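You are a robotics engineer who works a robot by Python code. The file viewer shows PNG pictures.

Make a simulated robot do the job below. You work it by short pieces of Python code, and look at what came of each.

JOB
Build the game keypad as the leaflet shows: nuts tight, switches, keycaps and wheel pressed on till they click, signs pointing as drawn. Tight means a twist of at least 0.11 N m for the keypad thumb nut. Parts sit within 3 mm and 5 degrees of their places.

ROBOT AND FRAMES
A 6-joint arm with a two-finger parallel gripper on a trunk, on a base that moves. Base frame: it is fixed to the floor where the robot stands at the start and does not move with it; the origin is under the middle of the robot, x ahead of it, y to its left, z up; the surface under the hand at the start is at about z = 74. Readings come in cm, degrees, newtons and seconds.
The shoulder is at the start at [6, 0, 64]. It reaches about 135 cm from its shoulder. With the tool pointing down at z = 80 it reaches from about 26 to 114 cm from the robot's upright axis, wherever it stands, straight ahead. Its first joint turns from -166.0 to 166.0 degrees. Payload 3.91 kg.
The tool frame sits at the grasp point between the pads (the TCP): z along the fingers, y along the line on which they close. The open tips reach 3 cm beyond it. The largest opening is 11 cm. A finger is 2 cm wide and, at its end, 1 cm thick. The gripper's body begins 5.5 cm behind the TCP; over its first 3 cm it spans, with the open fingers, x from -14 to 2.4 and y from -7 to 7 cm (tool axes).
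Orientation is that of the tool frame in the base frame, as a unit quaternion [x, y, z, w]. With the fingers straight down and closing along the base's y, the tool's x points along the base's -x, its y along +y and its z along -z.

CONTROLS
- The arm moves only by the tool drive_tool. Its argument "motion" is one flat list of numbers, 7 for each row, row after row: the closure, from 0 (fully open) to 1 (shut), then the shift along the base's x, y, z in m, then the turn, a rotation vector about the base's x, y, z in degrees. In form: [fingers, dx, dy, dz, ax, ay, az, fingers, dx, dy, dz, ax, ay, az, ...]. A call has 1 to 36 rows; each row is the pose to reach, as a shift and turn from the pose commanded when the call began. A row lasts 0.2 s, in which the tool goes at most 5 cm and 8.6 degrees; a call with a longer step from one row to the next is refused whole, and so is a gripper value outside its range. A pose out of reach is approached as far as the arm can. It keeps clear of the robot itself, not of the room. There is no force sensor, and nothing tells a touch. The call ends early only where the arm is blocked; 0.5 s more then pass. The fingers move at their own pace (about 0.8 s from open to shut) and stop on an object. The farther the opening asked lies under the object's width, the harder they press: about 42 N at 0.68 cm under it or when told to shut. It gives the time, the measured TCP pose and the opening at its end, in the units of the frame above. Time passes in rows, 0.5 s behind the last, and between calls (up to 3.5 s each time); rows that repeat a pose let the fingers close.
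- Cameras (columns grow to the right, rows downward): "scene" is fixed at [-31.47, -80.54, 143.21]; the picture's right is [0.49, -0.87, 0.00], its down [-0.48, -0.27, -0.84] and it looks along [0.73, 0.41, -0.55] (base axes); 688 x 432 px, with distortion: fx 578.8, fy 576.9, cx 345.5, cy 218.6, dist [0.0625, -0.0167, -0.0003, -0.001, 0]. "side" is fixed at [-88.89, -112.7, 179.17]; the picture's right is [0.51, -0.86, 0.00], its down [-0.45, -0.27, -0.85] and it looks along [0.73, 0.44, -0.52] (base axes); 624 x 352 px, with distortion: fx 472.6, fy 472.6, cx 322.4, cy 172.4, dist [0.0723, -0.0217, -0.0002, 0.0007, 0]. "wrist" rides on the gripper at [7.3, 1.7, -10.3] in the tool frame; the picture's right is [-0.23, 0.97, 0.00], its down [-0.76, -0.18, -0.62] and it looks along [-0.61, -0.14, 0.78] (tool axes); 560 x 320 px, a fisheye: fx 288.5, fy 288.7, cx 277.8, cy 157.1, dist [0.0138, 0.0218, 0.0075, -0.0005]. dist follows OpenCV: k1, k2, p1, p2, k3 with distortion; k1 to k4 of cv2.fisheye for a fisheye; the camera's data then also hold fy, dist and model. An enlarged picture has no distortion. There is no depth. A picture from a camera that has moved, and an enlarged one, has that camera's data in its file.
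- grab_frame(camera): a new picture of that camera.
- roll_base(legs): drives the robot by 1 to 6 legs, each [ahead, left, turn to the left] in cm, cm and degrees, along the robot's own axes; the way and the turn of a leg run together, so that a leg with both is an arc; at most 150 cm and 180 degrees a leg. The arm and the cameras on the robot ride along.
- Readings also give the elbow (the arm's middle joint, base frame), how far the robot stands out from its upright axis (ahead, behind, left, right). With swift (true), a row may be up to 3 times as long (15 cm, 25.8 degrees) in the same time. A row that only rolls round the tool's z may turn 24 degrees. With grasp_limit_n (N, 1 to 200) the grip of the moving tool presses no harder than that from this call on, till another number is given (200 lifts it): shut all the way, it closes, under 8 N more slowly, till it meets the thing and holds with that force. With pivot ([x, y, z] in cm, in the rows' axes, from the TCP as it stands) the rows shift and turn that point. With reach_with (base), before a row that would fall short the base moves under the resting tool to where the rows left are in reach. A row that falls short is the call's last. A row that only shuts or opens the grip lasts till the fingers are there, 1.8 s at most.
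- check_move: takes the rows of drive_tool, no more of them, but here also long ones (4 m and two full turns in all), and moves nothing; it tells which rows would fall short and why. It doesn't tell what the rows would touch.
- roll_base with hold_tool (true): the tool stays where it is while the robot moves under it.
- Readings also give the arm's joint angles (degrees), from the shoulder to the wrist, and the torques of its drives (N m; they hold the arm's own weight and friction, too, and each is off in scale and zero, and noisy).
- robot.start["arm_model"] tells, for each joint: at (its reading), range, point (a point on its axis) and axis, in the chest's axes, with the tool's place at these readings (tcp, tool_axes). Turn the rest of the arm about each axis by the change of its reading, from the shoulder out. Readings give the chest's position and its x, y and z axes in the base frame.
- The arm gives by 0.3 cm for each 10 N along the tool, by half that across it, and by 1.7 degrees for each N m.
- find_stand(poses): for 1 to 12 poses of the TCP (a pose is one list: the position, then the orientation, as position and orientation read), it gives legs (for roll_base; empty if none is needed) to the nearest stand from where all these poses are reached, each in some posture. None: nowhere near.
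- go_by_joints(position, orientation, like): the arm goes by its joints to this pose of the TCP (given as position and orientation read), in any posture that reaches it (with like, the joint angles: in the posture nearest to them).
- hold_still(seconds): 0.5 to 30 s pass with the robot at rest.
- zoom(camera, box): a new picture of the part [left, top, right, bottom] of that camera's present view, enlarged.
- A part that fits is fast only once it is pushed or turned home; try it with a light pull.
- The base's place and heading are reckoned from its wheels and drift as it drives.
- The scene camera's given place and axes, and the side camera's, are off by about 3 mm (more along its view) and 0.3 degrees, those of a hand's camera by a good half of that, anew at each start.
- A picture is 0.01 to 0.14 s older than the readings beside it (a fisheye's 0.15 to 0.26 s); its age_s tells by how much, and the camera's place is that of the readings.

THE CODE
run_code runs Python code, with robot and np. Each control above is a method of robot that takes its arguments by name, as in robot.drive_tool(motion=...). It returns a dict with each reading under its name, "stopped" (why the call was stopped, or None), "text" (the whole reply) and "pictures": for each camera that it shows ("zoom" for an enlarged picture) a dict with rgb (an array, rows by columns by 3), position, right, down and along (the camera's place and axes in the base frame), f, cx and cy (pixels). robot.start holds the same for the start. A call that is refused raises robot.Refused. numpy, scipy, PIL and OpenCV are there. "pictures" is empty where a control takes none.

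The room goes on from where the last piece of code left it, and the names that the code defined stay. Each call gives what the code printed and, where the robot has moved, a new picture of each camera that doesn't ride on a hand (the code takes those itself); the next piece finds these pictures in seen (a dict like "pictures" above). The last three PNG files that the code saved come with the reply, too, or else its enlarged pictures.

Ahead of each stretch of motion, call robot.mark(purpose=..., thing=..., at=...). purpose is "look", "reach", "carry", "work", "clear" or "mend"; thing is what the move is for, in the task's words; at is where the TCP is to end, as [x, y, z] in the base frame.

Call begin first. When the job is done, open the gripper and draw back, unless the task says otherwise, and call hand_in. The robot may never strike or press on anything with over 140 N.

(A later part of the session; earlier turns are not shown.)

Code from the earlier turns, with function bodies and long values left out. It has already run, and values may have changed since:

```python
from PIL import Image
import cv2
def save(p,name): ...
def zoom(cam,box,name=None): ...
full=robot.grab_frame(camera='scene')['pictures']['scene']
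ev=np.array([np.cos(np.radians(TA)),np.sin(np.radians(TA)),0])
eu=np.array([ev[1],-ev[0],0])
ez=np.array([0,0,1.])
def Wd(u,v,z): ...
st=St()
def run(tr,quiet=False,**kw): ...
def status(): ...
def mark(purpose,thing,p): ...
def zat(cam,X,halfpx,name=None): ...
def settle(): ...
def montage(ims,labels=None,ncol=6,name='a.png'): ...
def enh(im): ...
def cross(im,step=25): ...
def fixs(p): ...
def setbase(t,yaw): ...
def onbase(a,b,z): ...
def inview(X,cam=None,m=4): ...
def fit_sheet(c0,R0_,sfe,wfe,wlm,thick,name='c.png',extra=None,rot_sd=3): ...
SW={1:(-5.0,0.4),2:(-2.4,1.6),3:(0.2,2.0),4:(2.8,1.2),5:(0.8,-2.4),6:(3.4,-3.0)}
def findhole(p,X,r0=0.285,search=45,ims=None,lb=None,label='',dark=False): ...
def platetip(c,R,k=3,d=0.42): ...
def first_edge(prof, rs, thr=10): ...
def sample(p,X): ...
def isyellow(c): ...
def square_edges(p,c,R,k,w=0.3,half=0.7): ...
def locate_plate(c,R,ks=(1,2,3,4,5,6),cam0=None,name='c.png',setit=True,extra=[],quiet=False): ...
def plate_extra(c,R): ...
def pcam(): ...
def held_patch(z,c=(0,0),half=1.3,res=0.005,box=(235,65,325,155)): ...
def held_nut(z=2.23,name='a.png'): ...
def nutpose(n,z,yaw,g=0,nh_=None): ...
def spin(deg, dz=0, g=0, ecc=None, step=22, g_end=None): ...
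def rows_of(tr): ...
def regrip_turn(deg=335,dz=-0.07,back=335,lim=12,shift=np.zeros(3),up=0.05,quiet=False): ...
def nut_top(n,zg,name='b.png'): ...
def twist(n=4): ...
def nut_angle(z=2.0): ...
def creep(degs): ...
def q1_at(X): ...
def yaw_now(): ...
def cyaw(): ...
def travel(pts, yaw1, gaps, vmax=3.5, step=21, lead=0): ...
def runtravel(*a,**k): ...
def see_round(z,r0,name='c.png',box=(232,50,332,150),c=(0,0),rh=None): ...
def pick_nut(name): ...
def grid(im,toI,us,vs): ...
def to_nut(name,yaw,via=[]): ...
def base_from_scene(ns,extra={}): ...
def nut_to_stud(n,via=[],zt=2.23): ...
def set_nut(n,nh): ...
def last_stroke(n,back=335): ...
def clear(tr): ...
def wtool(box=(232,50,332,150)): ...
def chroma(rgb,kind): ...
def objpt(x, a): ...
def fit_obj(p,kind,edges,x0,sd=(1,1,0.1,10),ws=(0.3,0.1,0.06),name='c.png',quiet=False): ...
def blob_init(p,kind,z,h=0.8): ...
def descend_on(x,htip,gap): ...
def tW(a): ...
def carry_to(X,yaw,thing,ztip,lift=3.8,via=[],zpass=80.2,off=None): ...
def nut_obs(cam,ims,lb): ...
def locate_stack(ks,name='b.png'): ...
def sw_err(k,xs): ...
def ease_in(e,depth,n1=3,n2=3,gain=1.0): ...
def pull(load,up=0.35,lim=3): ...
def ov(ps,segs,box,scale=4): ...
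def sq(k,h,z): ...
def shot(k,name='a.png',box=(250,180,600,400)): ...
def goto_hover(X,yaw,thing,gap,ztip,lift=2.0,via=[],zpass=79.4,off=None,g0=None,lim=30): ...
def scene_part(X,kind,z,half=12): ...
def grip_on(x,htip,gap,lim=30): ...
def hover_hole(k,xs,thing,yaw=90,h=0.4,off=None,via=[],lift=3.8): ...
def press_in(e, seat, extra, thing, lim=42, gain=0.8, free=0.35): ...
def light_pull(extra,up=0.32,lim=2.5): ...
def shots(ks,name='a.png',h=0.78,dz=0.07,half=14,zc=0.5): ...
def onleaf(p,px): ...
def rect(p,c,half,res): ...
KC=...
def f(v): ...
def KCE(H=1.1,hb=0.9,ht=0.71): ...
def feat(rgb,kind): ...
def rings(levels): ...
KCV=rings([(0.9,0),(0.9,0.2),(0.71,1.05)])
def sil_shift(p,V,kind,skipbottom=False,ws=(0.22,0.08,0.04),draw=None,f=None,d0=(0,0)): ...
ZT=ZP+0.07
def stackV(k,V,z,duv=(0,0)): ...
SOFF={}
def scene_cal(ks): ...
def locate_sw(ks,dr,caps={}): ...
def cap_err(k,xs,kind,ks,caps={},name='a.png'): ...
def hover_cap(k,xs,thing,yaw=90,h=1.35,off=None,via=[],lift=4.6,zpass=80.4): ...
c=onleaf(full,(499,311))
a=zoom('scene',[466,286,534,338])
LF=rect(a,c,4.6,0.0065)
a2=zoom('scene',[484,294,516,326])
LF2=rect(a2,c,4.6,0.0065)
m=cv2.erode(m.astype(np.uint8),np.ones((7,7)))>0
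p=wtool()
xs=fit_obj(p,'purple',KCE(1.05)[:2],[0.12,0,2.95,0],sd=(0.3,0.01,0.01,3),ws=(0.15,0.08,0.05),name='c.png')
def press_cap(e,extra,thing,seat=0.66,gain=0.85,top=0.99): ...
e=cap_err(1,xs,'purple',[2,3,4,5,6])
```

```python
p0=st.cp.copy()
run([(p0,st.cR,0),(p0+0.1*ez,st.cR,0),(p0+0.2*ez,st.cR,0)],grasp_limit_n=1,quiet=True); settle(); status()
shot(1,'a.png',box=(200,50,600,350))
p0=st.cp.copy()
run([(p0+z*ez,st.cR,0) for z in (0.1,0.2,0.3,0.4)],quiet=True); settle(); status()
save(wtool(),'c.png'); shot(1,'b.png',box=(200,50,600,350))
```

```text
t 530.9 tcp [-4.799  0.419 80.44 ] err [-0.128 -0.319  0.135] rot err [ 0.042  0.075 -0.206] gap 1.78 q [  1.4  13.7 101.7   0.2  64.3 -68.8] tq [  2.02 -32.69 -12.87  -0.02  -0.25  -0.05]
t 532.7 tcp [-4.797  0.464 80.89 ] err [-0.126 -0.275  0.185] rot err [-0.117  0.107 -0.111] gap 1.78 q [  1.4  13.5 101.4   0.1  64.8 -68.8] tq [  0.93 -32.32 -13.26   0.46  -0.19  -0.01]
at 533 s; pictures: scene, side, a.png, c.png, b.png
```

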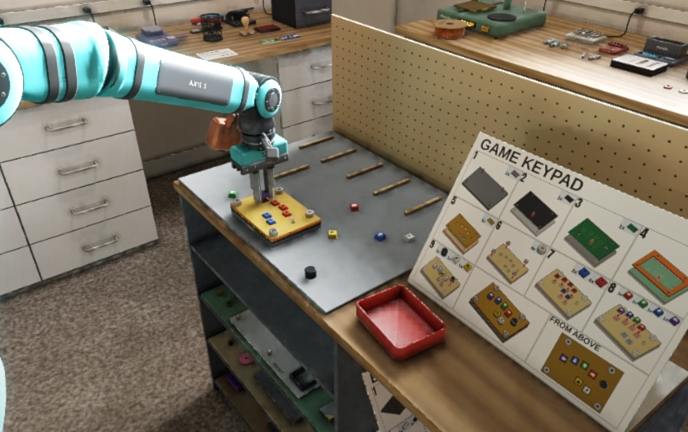

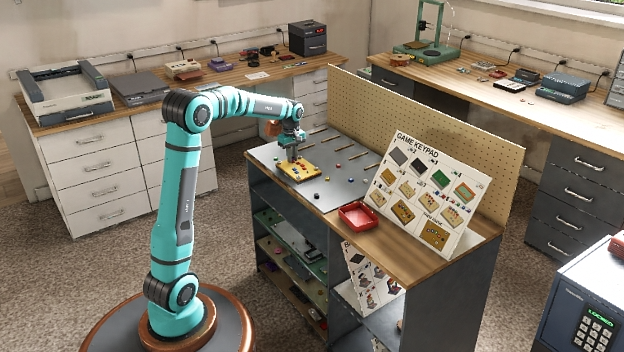

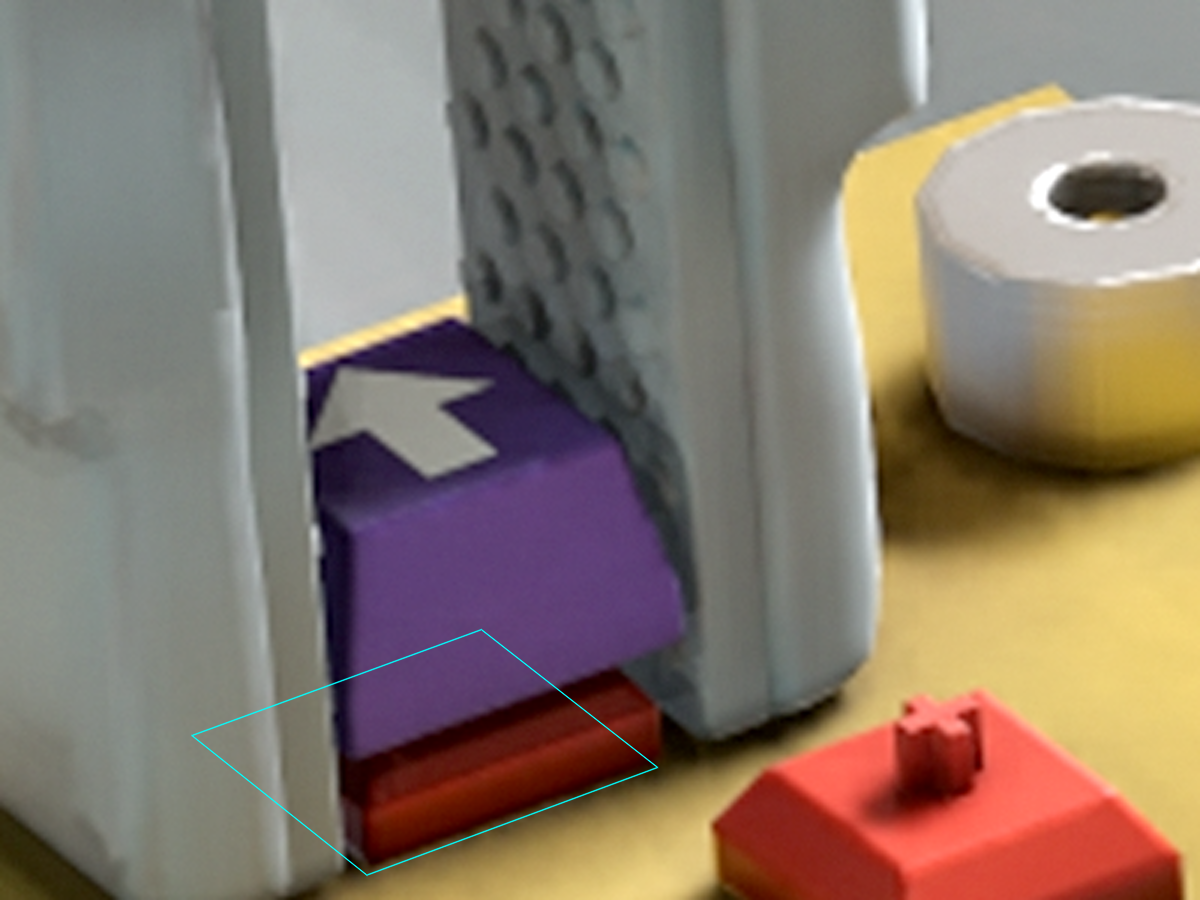

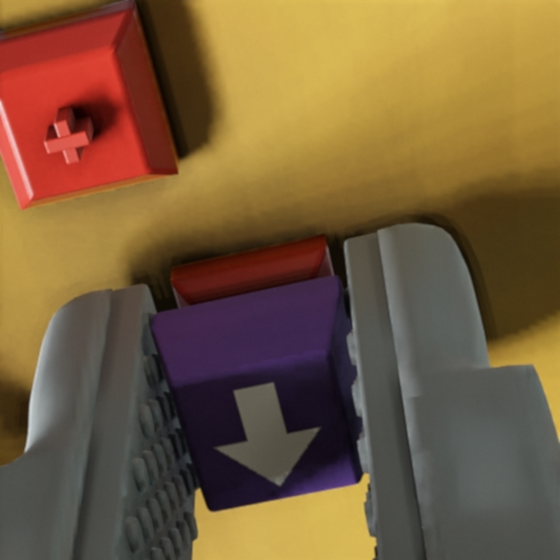

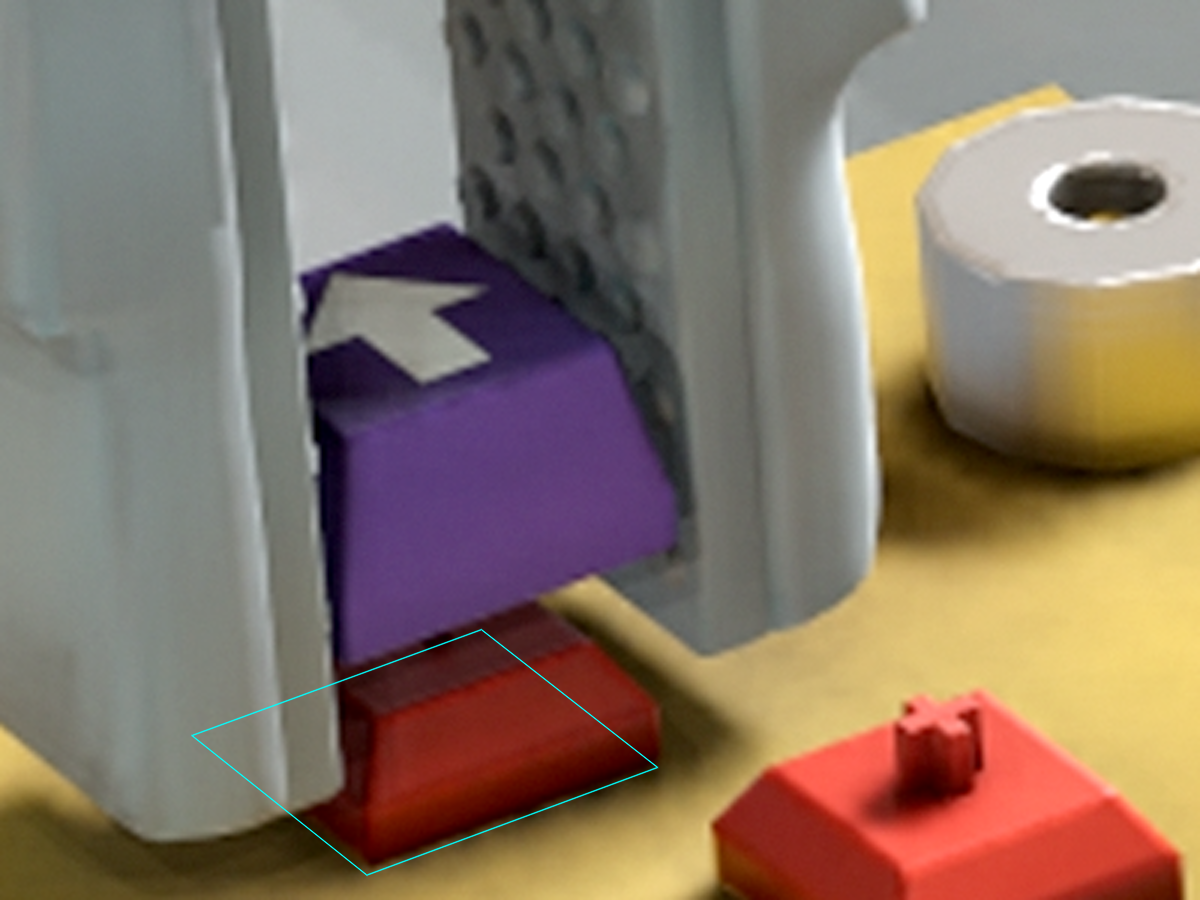

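```python
def cap_h(k,kind,dr=None,h0=0.66):
    ps=fixs(zat('scene',onbase(*SW[k],ZT+1.1),22)); V=stackV(k,KCV,ZT+h0)+SOFF[k]; o=sil_shift(ps,V,kind,False,draw=dr)
    c=o['c']; d=o['d']/np.linalg.norm(o['d']); n=np.cross(d,ez); n/=np.linalg.norm(n)
    A=np.c_[d,-ez,-n]; t=np.linalg.solve(A,c-ps['position']); print('cap',k,'height %.3f side %.3f'%(h0+t[1],t[2]),o['n']); return h0+t[1]
cap_h(1,'purple',h0=1.15)
mark('carry','purple keycap S1',st.p-0.33*ez)
p0=st.cp.copy()
run([(p0-z*ez,st.cR,0) for z in (0.12,0.24,0.33,0.33)]+[(p0-0.33*ez,st.cR,2.5)]+[(p0+z*ez,st.cR,2.5) for z in (0.1,0.8,1.4,1.7)],quiet=True); settle(); status()
dr=[]; cap_h(1,'purple',dr); montage(dr,None,1,'a.png')
save(wtool(),'c.png'); shot(1,'b.png',box=(200,50,600,350))
```

```text
cap 1 height 1.184 side 0.013 71
t 535.7 tcp [-4.76   0.403 82.54 ] err [-0.089 -0.335  0.135] rot err [-0.117  0.107 -0.111] gap 2.49 q [  1.4  12.9 100.4   0.1  66.5 -68.8] tq [  0.62 -32.07 -13.74   0.38  -0.23   0.02]
cap 1 height 0.811 side -0.023 94
at 536 s; pictures: scene, side, a.png, c.png, b.png
```

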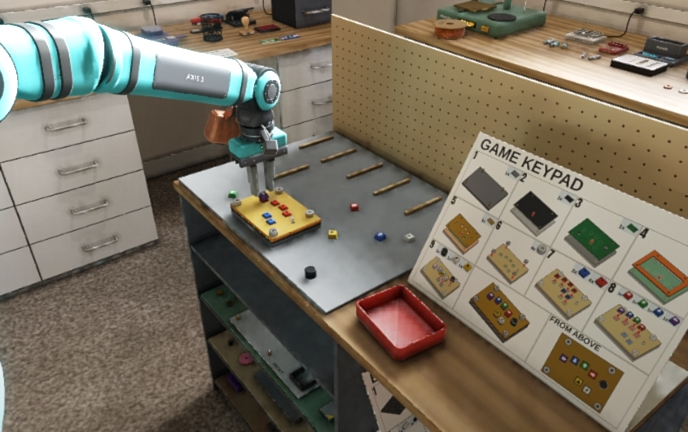

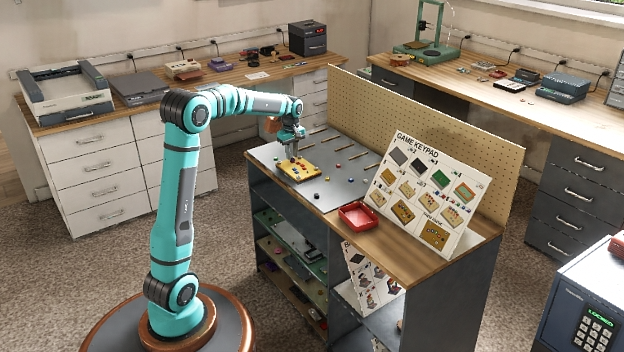

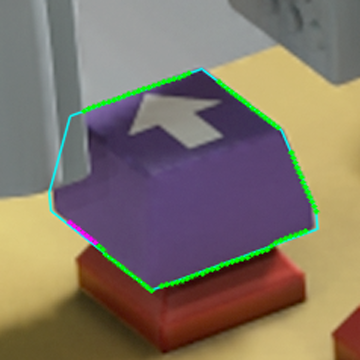

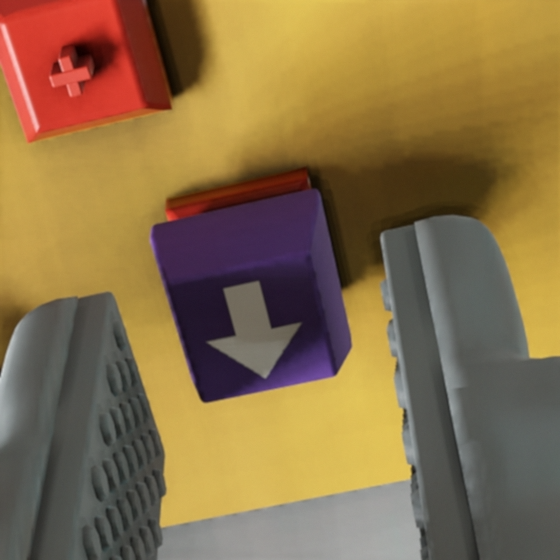

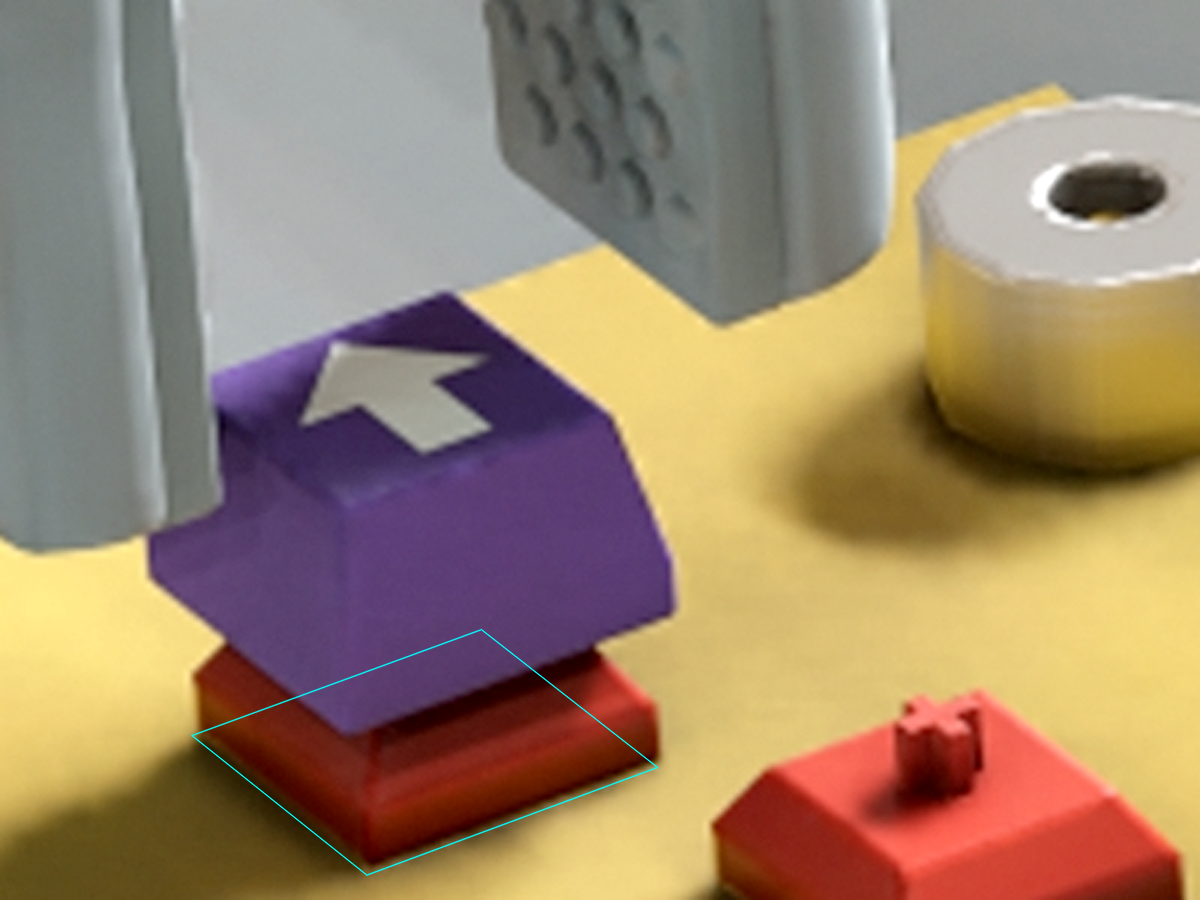

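```python
mark('work','purple keycap S1',st.p-0.5*ez)
p0=st.cp.copy(); dd=0.05*ev
run([(p0,st.cR,0.2),(p0+dd-0.2*ez,st.cR,0.2)]+[(p0+dd-z*ez,st.cR,0.2) for z in (0.45,0.75,1.05,1.35)],grasp_limit_n=30,quiet=True); settle(); status()
shot(1,'a.png',box=(200,50,600,350))
p0=st.cp.copy()
run([(p0+z*ez,st.cR,0.2) for z in (0.4,0.9,1.5,2.1)],quiet=True); settle(); status()
dr=[]; cap_h(1,'purple',dr)
save(wtool(),'c.png'); shot(1,'b.png',box=(200,50,600,350))
```

```text
t 538.4 tcp [-4.718  0.432 82.   ] err [-0.047 -0.357  0.945] rot err [-0.181  0.202 -0.047] gap 0.0 q [  1.4  13.3 100.5   0.   66.1 -68.7] tq [ -0.11 -20.77  -7.72   0.87  -0.65   0.01]
t 540.4 tcp [-4.747  0.604 83.26 ] err [-0.076 -0.185  0.105] rot err [ 0.042  0.075 -0.047] gap 0.0 q [  1.5  12.8  99.7   0.3  67.2 -69. ] tq [  1.37 -31.57 -13.04   0.44  -0.26  -0.02]
cap 1 height 0.686 side -0.000 111
at 540 s; pictures: scene, side, a.png, c.png, b.png
```

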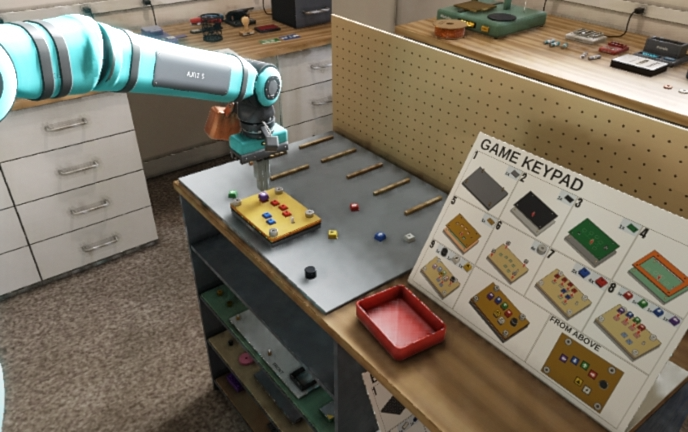

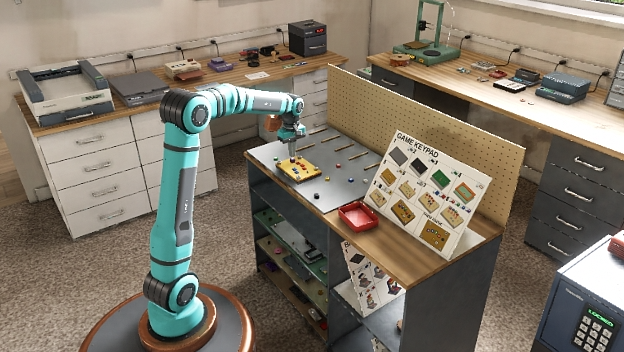

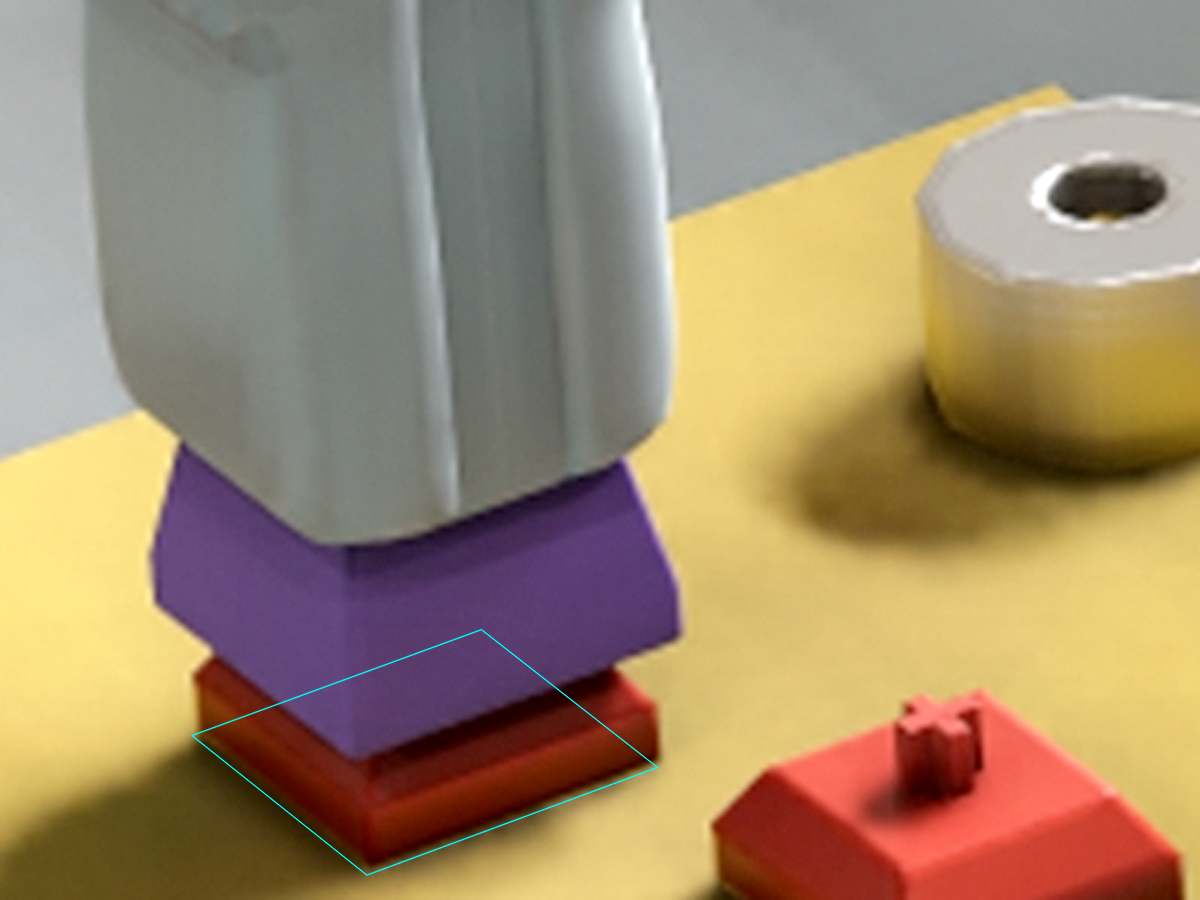

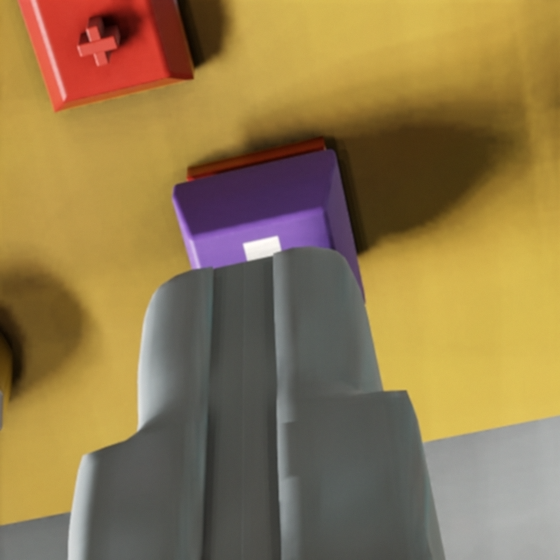

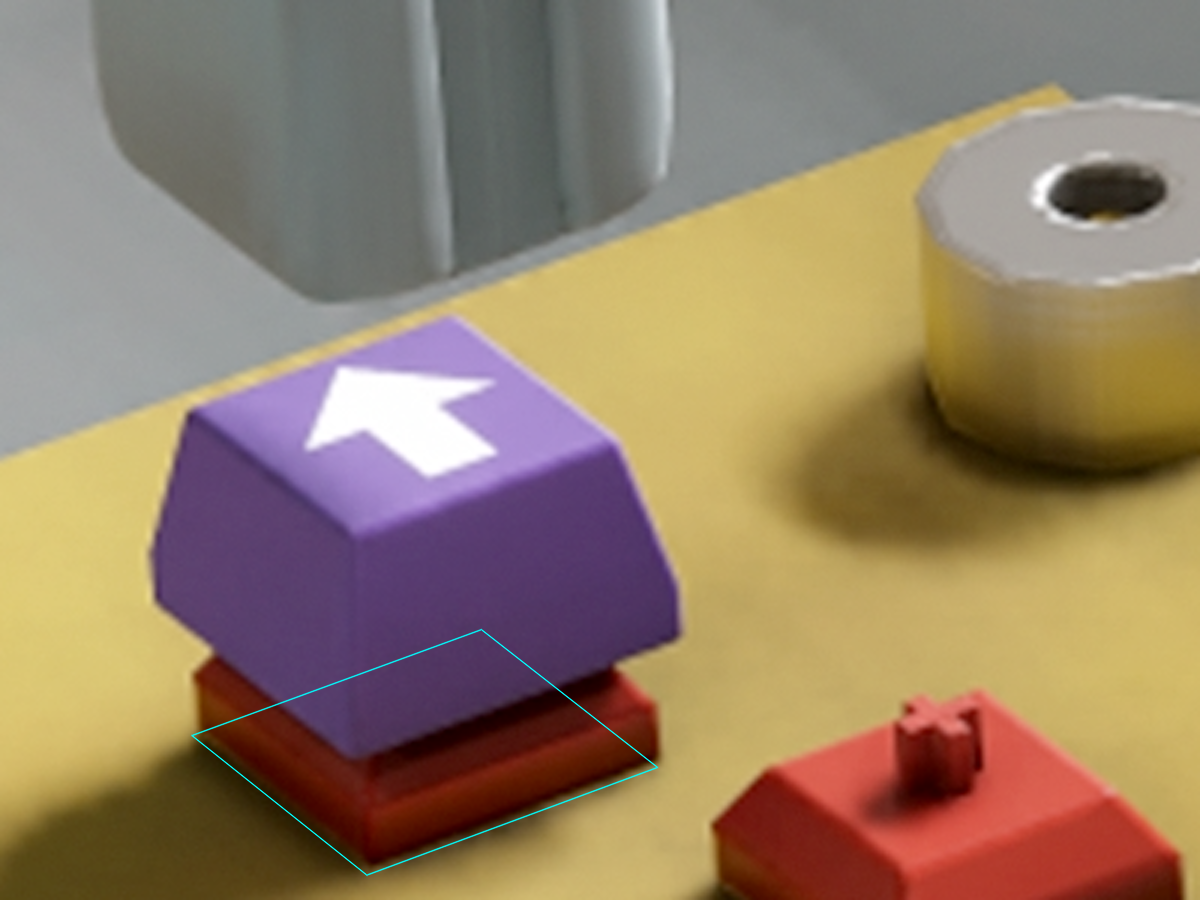

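```python
HCAP=0.68
goto_hover(Wd(*KC['red'][:2],0),154,'red keycap',2.9,76.7,lift=0.35,zpass=79.6,off=-0.03*eu-0.12*ev+0.3*ez)
p=wtool(); x=fit_obj(p,'red',KCE(1.05),blob_init(p,'red',4.7,0.6),sd=(1,1,0.06,10),name='c.png')
dr=[]; cap_h(1,'purple',dr); montage(dr,None,1,'a.png')
```

```text
clear of leaflet 16.7 pegboard 12.4
t 544.0 tcp [ 6.734 16.261 79.67 ] err [-0.346 -0.309  0.27 ] rot err [0.075 0.212 0.077] gap 2.88 q [  13.    25.    85.9    0.2   68.9 -144.4] tq [  0.5  -40.87 -12.94   0.42   0.05   0.08]
obj [0.208 0.149 4.721 0.559] edge med [ 0.006 -0.009 -0.023  0.016] mad [0.006 0.009 0.023 0.016]
cap 1 height 0.688 side 0.001 112
at 544 s; pictures: scene, side, c.png, a.png
```

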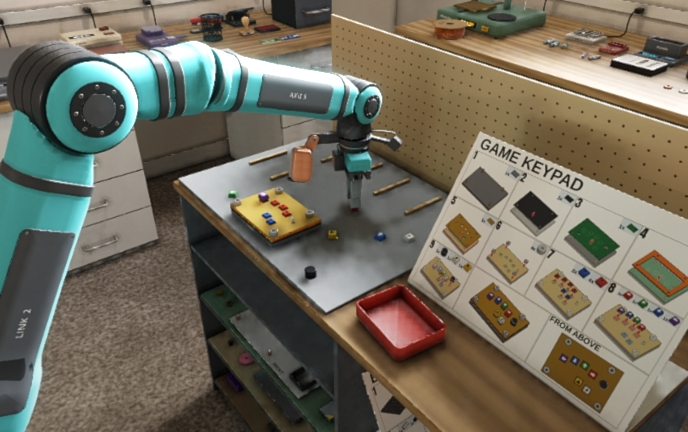

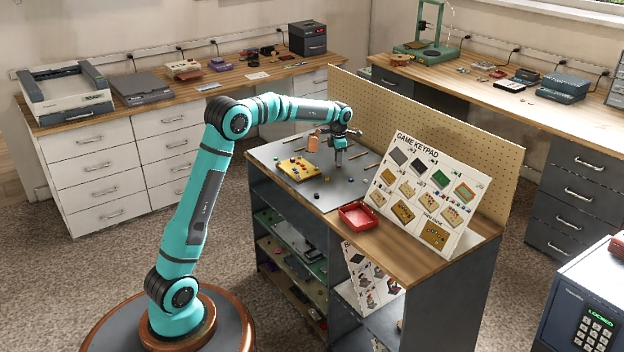

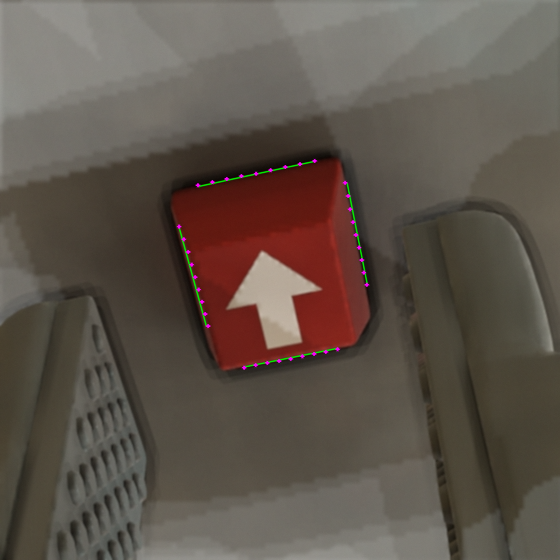

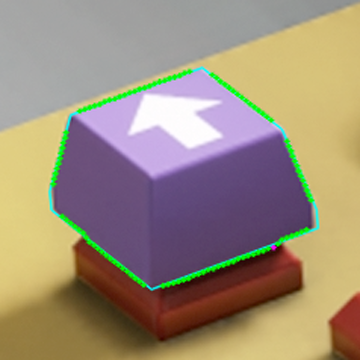

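```python
grip_on(x,0.17,2.9)
p=wtool(); xs=fit_obj(p,'red',KCE(1.05)[:2],[0,0,3.2,0],sd=(0.3,0.01,0.01,3),ws=(0.2,0.08,0.05),name='c.png'); xs[1]=0
assert 1.62<st.gap<1.8 and abs(xs[0])<0.3
hover_cap(4,xs,'red keycap S4',h=1.42,off=-0.0*eu-0.12*ev+0.36*ez)
e=cap_err(4,xs,'redcap',[5,6]); shot(4,'b.png',box=(200,50,600,350))
```

```text
t 546.6 tcp [ 7.105 16.385 78.2  ] err [-0.2   -0.307  0.351] rot err [0.275 0.371 0.124] gap 1.72 q [  13.4   25.5   86.7    0.4   67.8 -144.3] tq [  0.84 -41.64 -12.92   0.39  -0.05   0.  ]
obj [-0.082 -0.     3.199  0.056] edge med [ 0.001 -0.003] mad [0.001 0.003]
clear of leaflet 15.1 pegboard 12.6
t 549.9 tcp [ 3.186  1.299 81.97 ] err [-0.039 -0.246  0.371] rot err [0.168 0.297 0.303] gap 1.72 q [  7.9  11.6 102.8   0.4  65.4 -75.8] tq [  1.   -30.21 -12.79   0.43  -0.17  -0.07]
nuts 1 keys [5, 6] res [0.044 0.109 0.026]
actual tcp [ 3.169  1.375 81.99 ] off uvz [-0.056 -0.169  0.391] rot off uvz [-0.355  0.1    0.541]
wrist only [-0.076 -0.064  1.452]
scene shift [0.007 0.058] 52 18.5 dz 0.075 res [-0.006  0.001 -0.007]
cap bottom vs switch (z above plate) [-0.115 -0.046  1.363] rot [-0.24   0.346  0.54 ]
at 550 s; pictures: scene, side, c.png, a.png, b.png
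```

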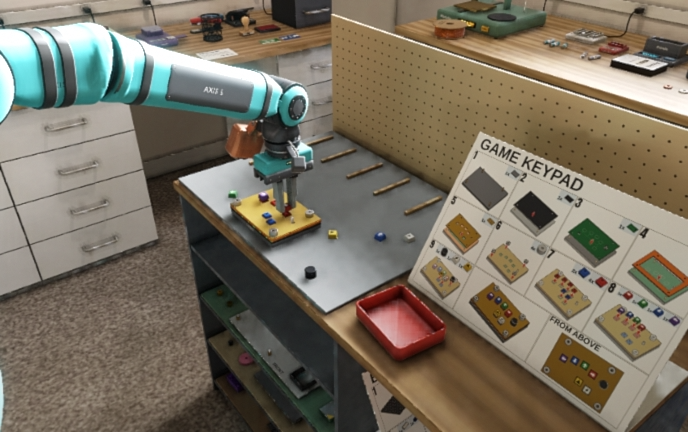

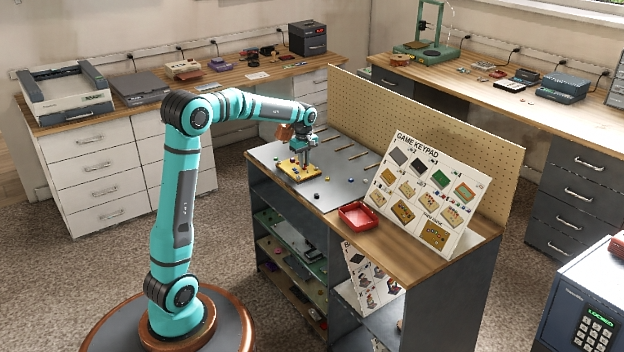

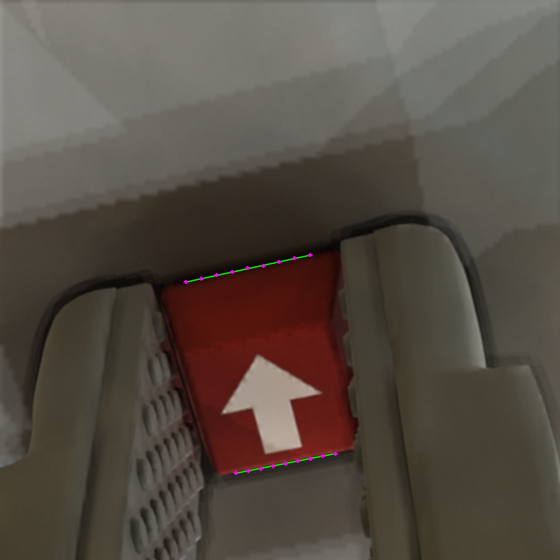

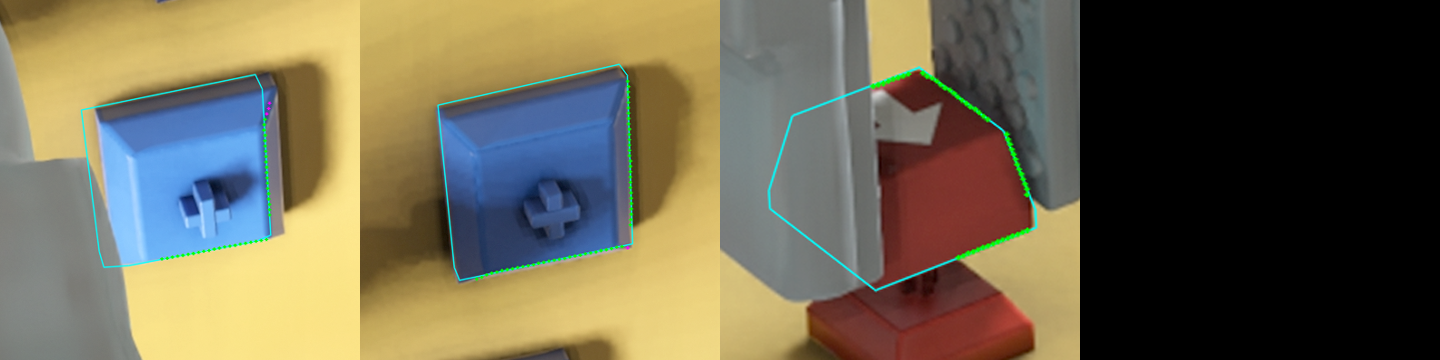

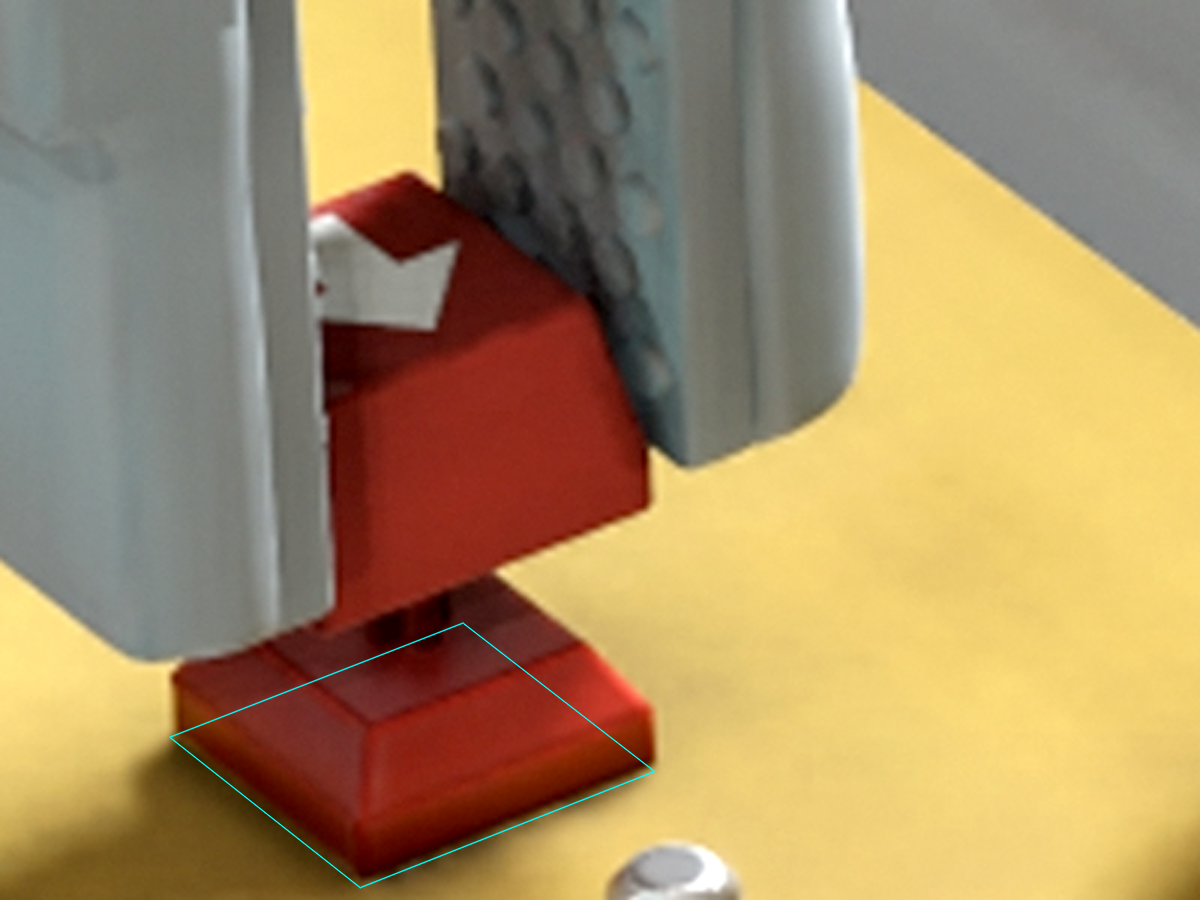

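```python
e=cap_err(4,xs,'redcap',[6]); tq0=st.tq.copy(); zoff0=(st.ap-st.cp)[2]
press_cap(e,1.25,'red keycap S4',seat=0.68)
print('force',(st.tq[1]-tq0[1])/0.68)
e=cap_err(4,xs,'redcap',[6]); shot(4,'b.png',box=(200,50,600,350)); save(wtool(),'c.png')
```

```text
nuts 1 keys [6] res [0.024 0.007]
actual tcp [ 3.17   1.407 82.   ] off uvz [-0.055 -0.137  0.401] rot off uvz [-0.361  0.123  0.398]
wrist only [-0.075 -0.032  1.462]
scene shift [-0.019  0.077] 52 18.5 dz 0.104 res [-0.002  0.002 -0.   ]
cap bottom vs switch (z above plate) [-0.141 -0.021  1.339] rot [-0.246  0.369  0.397]
t 552.7 tcp [ 3.298  1.238 80.65 ] err [-0.046 -0.325  0.961] rot err [ 0.168 -0.116  0.366] gap 1.72 q [  8.   12.1 103.6   0.4  63.9 -75.9] tq [  1.33 -19.67  -5.73   0.43  -0.09   0.01]
force 15.499999999999998
nuts 1 keys [6] res [0.027 0.008]
actual tcp [ 3.294  1.427 80.762] off uvz [-0.051 -0.136  1.072] rot off uvz [-0.002  0.107  0.453]
wrist only [0.049 0.007 0.224]
scene shift [0.127 0.018] 29 5.0 dz -0.022 res [-0.053 -0.004 -0.07 ]
cap bottom vs switch (z above plate) [0.085 0.033 0.238] rot [0.113 0.353 0.453]
at 553 s; pictures: scene, side, a.png, b.png, c.png
```

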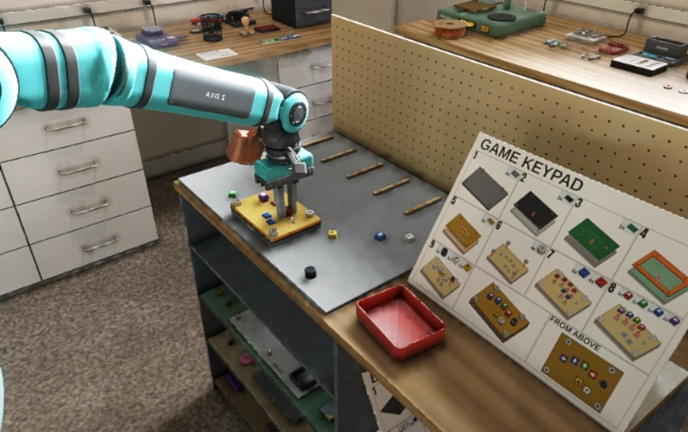

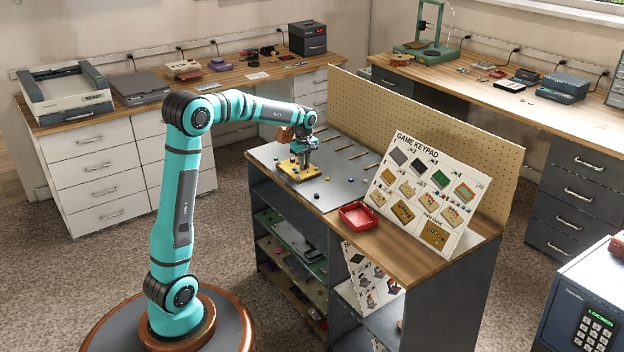

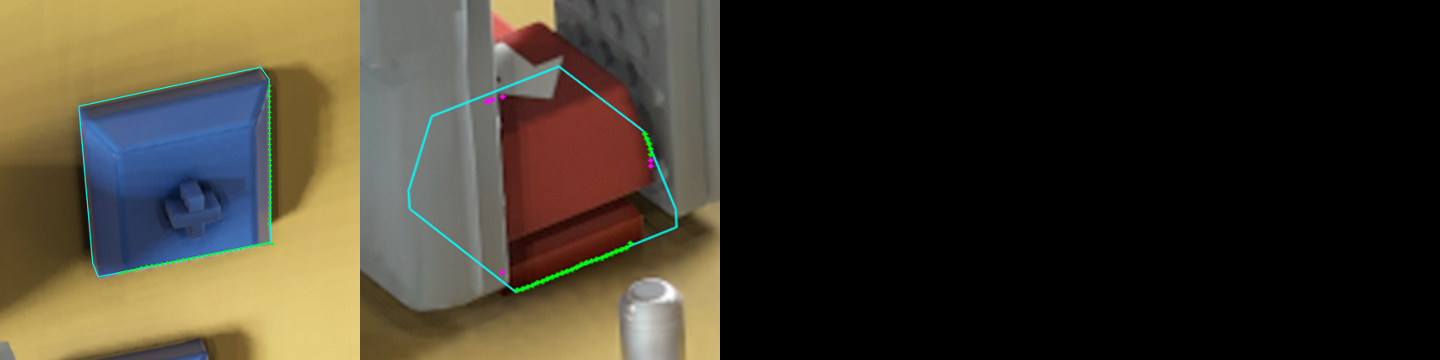

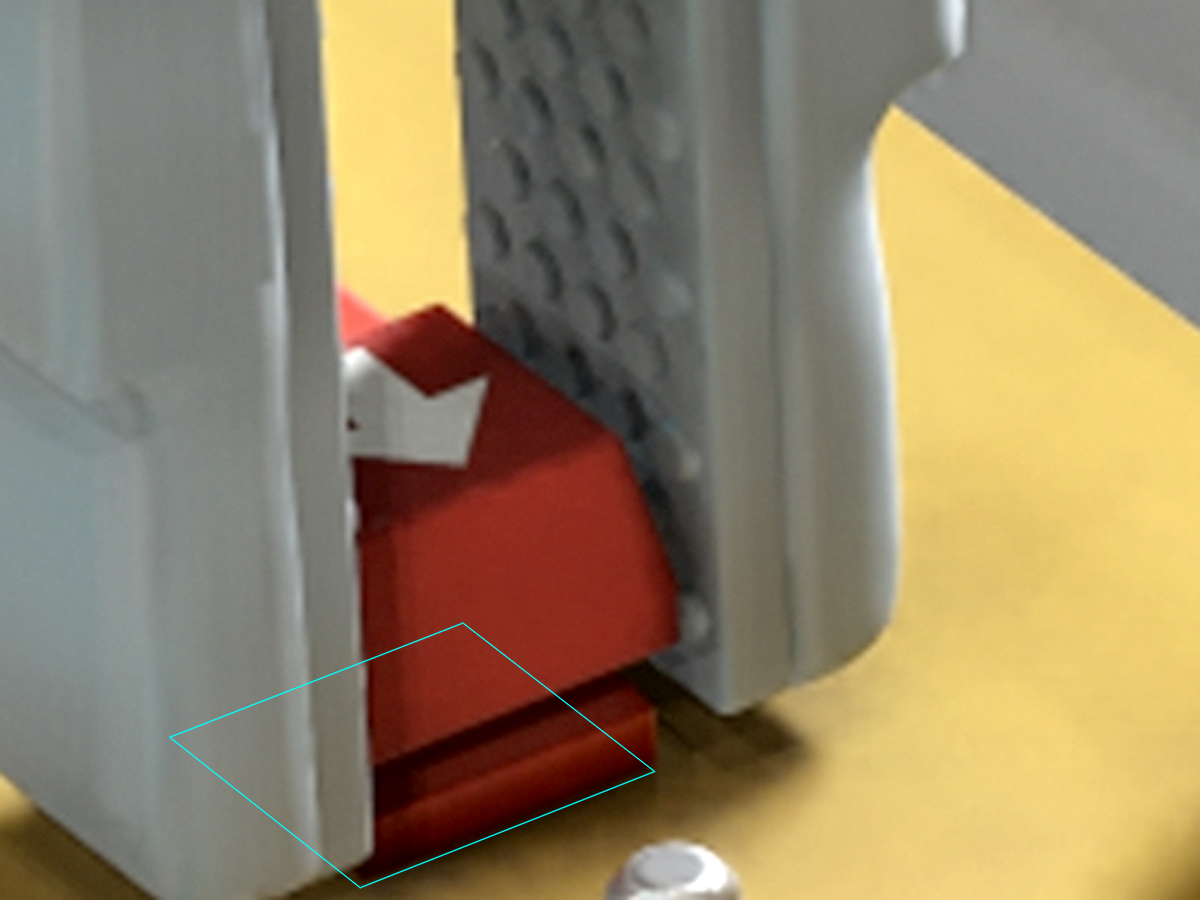

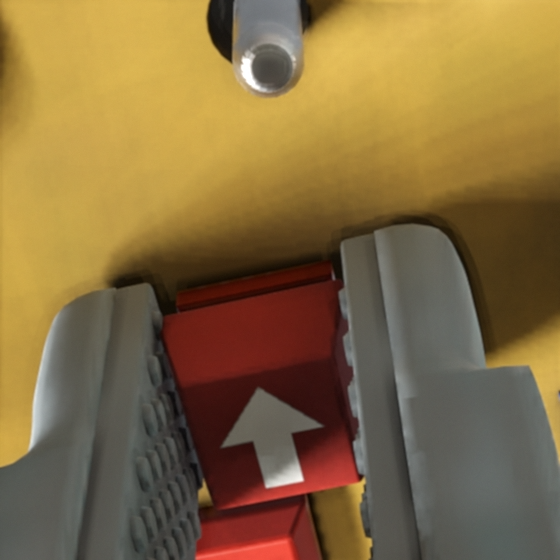

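```python
def let_go(unload,rise,thing,gap=2.7):
    mark('clear',thing,st.p+rise*ez); p0=st.cp.copy()
    tr=([(p0+0.55*unload*ez,st.cR,0),(p0+unload*ez,st.cR,0)] if unload>0 else [])+[(p0+unload*ez,st.cR,gap)]+[(p0+(unload+rise*s)*ez,st.cR,gap) for s in (0.2,0.6,1)]
    run(tr,quiet=True)
let_go(0.42,2.2,'red keycap S4')
goto_hover(Wd(*KC['blue'][:2],0),98.7,'blue keycap',2.9,76.7,lift=0.3,zpass=79.6,off=-0.05*eu-0.14*ev+0.32*ez)
p=wtool(); x=fit_obj(p,'blue',KCE(1.05),blob_init(p,'blue',4.7,0.6),sd=(1,1,0.06,10),name='c.png')
dr=[]; cap_h(1,'purple',dr); cap_h(4,'redcap',dr); montage(dr,None,2,'a.png')
```

```text
clear of leaflet 3.4 pegboard 16.7
t 558.1 tcp [19.12  13.548 79.57 ] err [-0.05  -0.142  0.19 ] rot err [ 0.231  0.233 -0.139] gap 2.9 q [ 21.6  21.3  91.6   0.5  67.  -97.5] tq [  1.27 -38.78 -12.8    0.47  -0.02  -0.03]
obj [ 0.006 -0.012  4.719  0.488] edge med [ 0.002 -0.002 -0.01   0.002] mad [0.003 0.003 0.013 0.002]
cap 1 height 0.688 side 0.000 111
cap 4 height 0.699 side -0.003 42
at 558 s; pictures: scene, side, c.png, a.png
```

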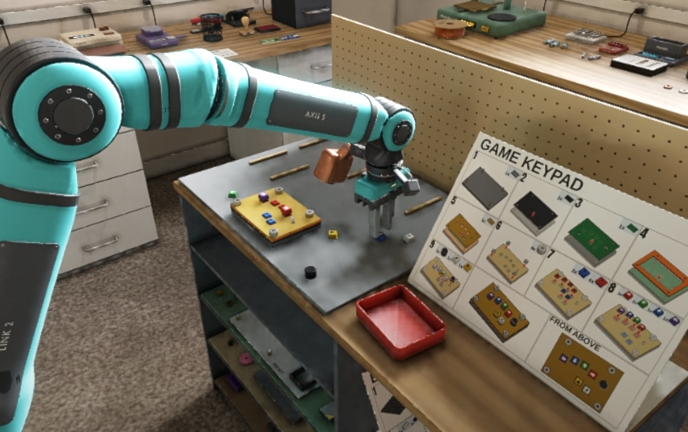

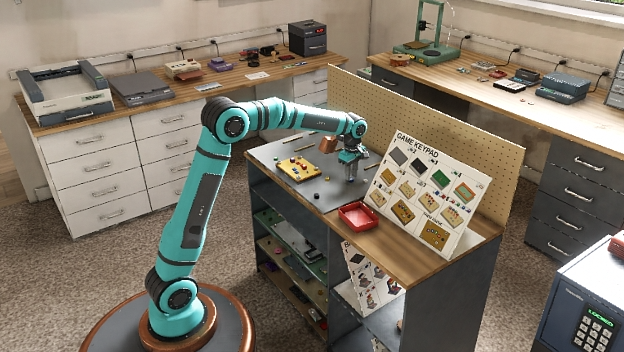

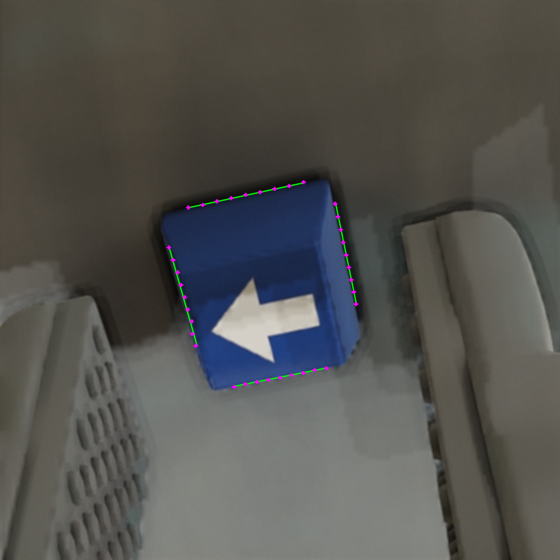

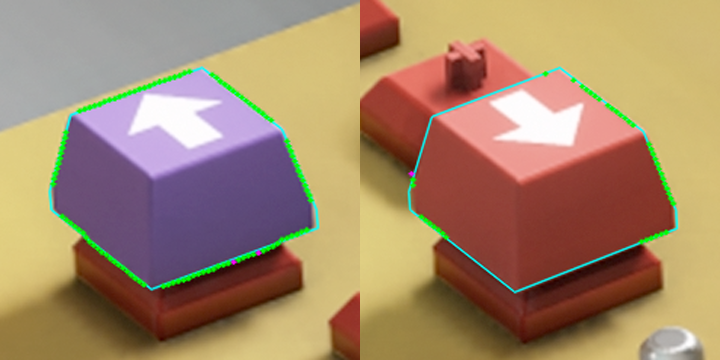

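```python
grip_on(x,0.22,2.9)
p=wtool(); xs=fit_obj(p,'blue',KCE(1.05)[:2],[0,0,3.28,0],sd=(0.3,0.01,0.01,3),ws=(0.2,0.08,0.05),name='c.png'); xs[1]=0
assert 1.6<st.gap<1.8 and abs(xs[0])<0.3
hover_cap(2,xs,'blue keycap S2',yaw=-90,h=1.42,off=-0.04*eu-0.14*ev+0.36*ez,zpass=80.6)
e=cap_err(2,xs,'blue',[1,5],caps={1:'purple'}); shot(2,'b.png',box=(200,50,600,350))
```

```text
t 561.2 tcp [19.253 13.387 78.03 ] err [ 0.078 -0.316  0.149] rot err [0.14  0.161 0.258] gap 1.73 q [ 21.7  21.7  92.6   0.3  65.5 -97.5] tq [  0.65 -38.66 -12.78   0.38  -0.11  -0.08]
obj [-0.185  0.     3.272 -0.027] edge med [ 0.009 -0.011] mad [0.009 0.011]
clear of leaflet 3.3 pegboard 11.2
t 567.3 tcp [-2.471  1.769 81.89 ] err [-0.268 -0.175  0.218] rot err [0.041 0.075 0.208] gap 1.73 q [  3.7  13.4 100.2   0.3  66.  108.7] tq [  1.15 -32.31 -13.26   0.17  -0.16  -0.07]
nuts 2 keys [1] res [0.016 0.032 0.017]
actual tcp [-2.357  1.861 82.153] off uvz [-0.154 -0.084  0.481] rot off uvz [-0.046 -0.159  0.216]
wrist only [-0.119  0.061  1.541]
scene shift [-0.006 -0.049] 56 14.6 dz -0.034 res [-0.    -0.001 -0.002]
cap bottom vs switch (z above plate) [-0.141  0.068  1.584] rot [0.07  0.087 0.216]
at 567 s; pictures: scene, side, c.png, a.png, b.png
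```

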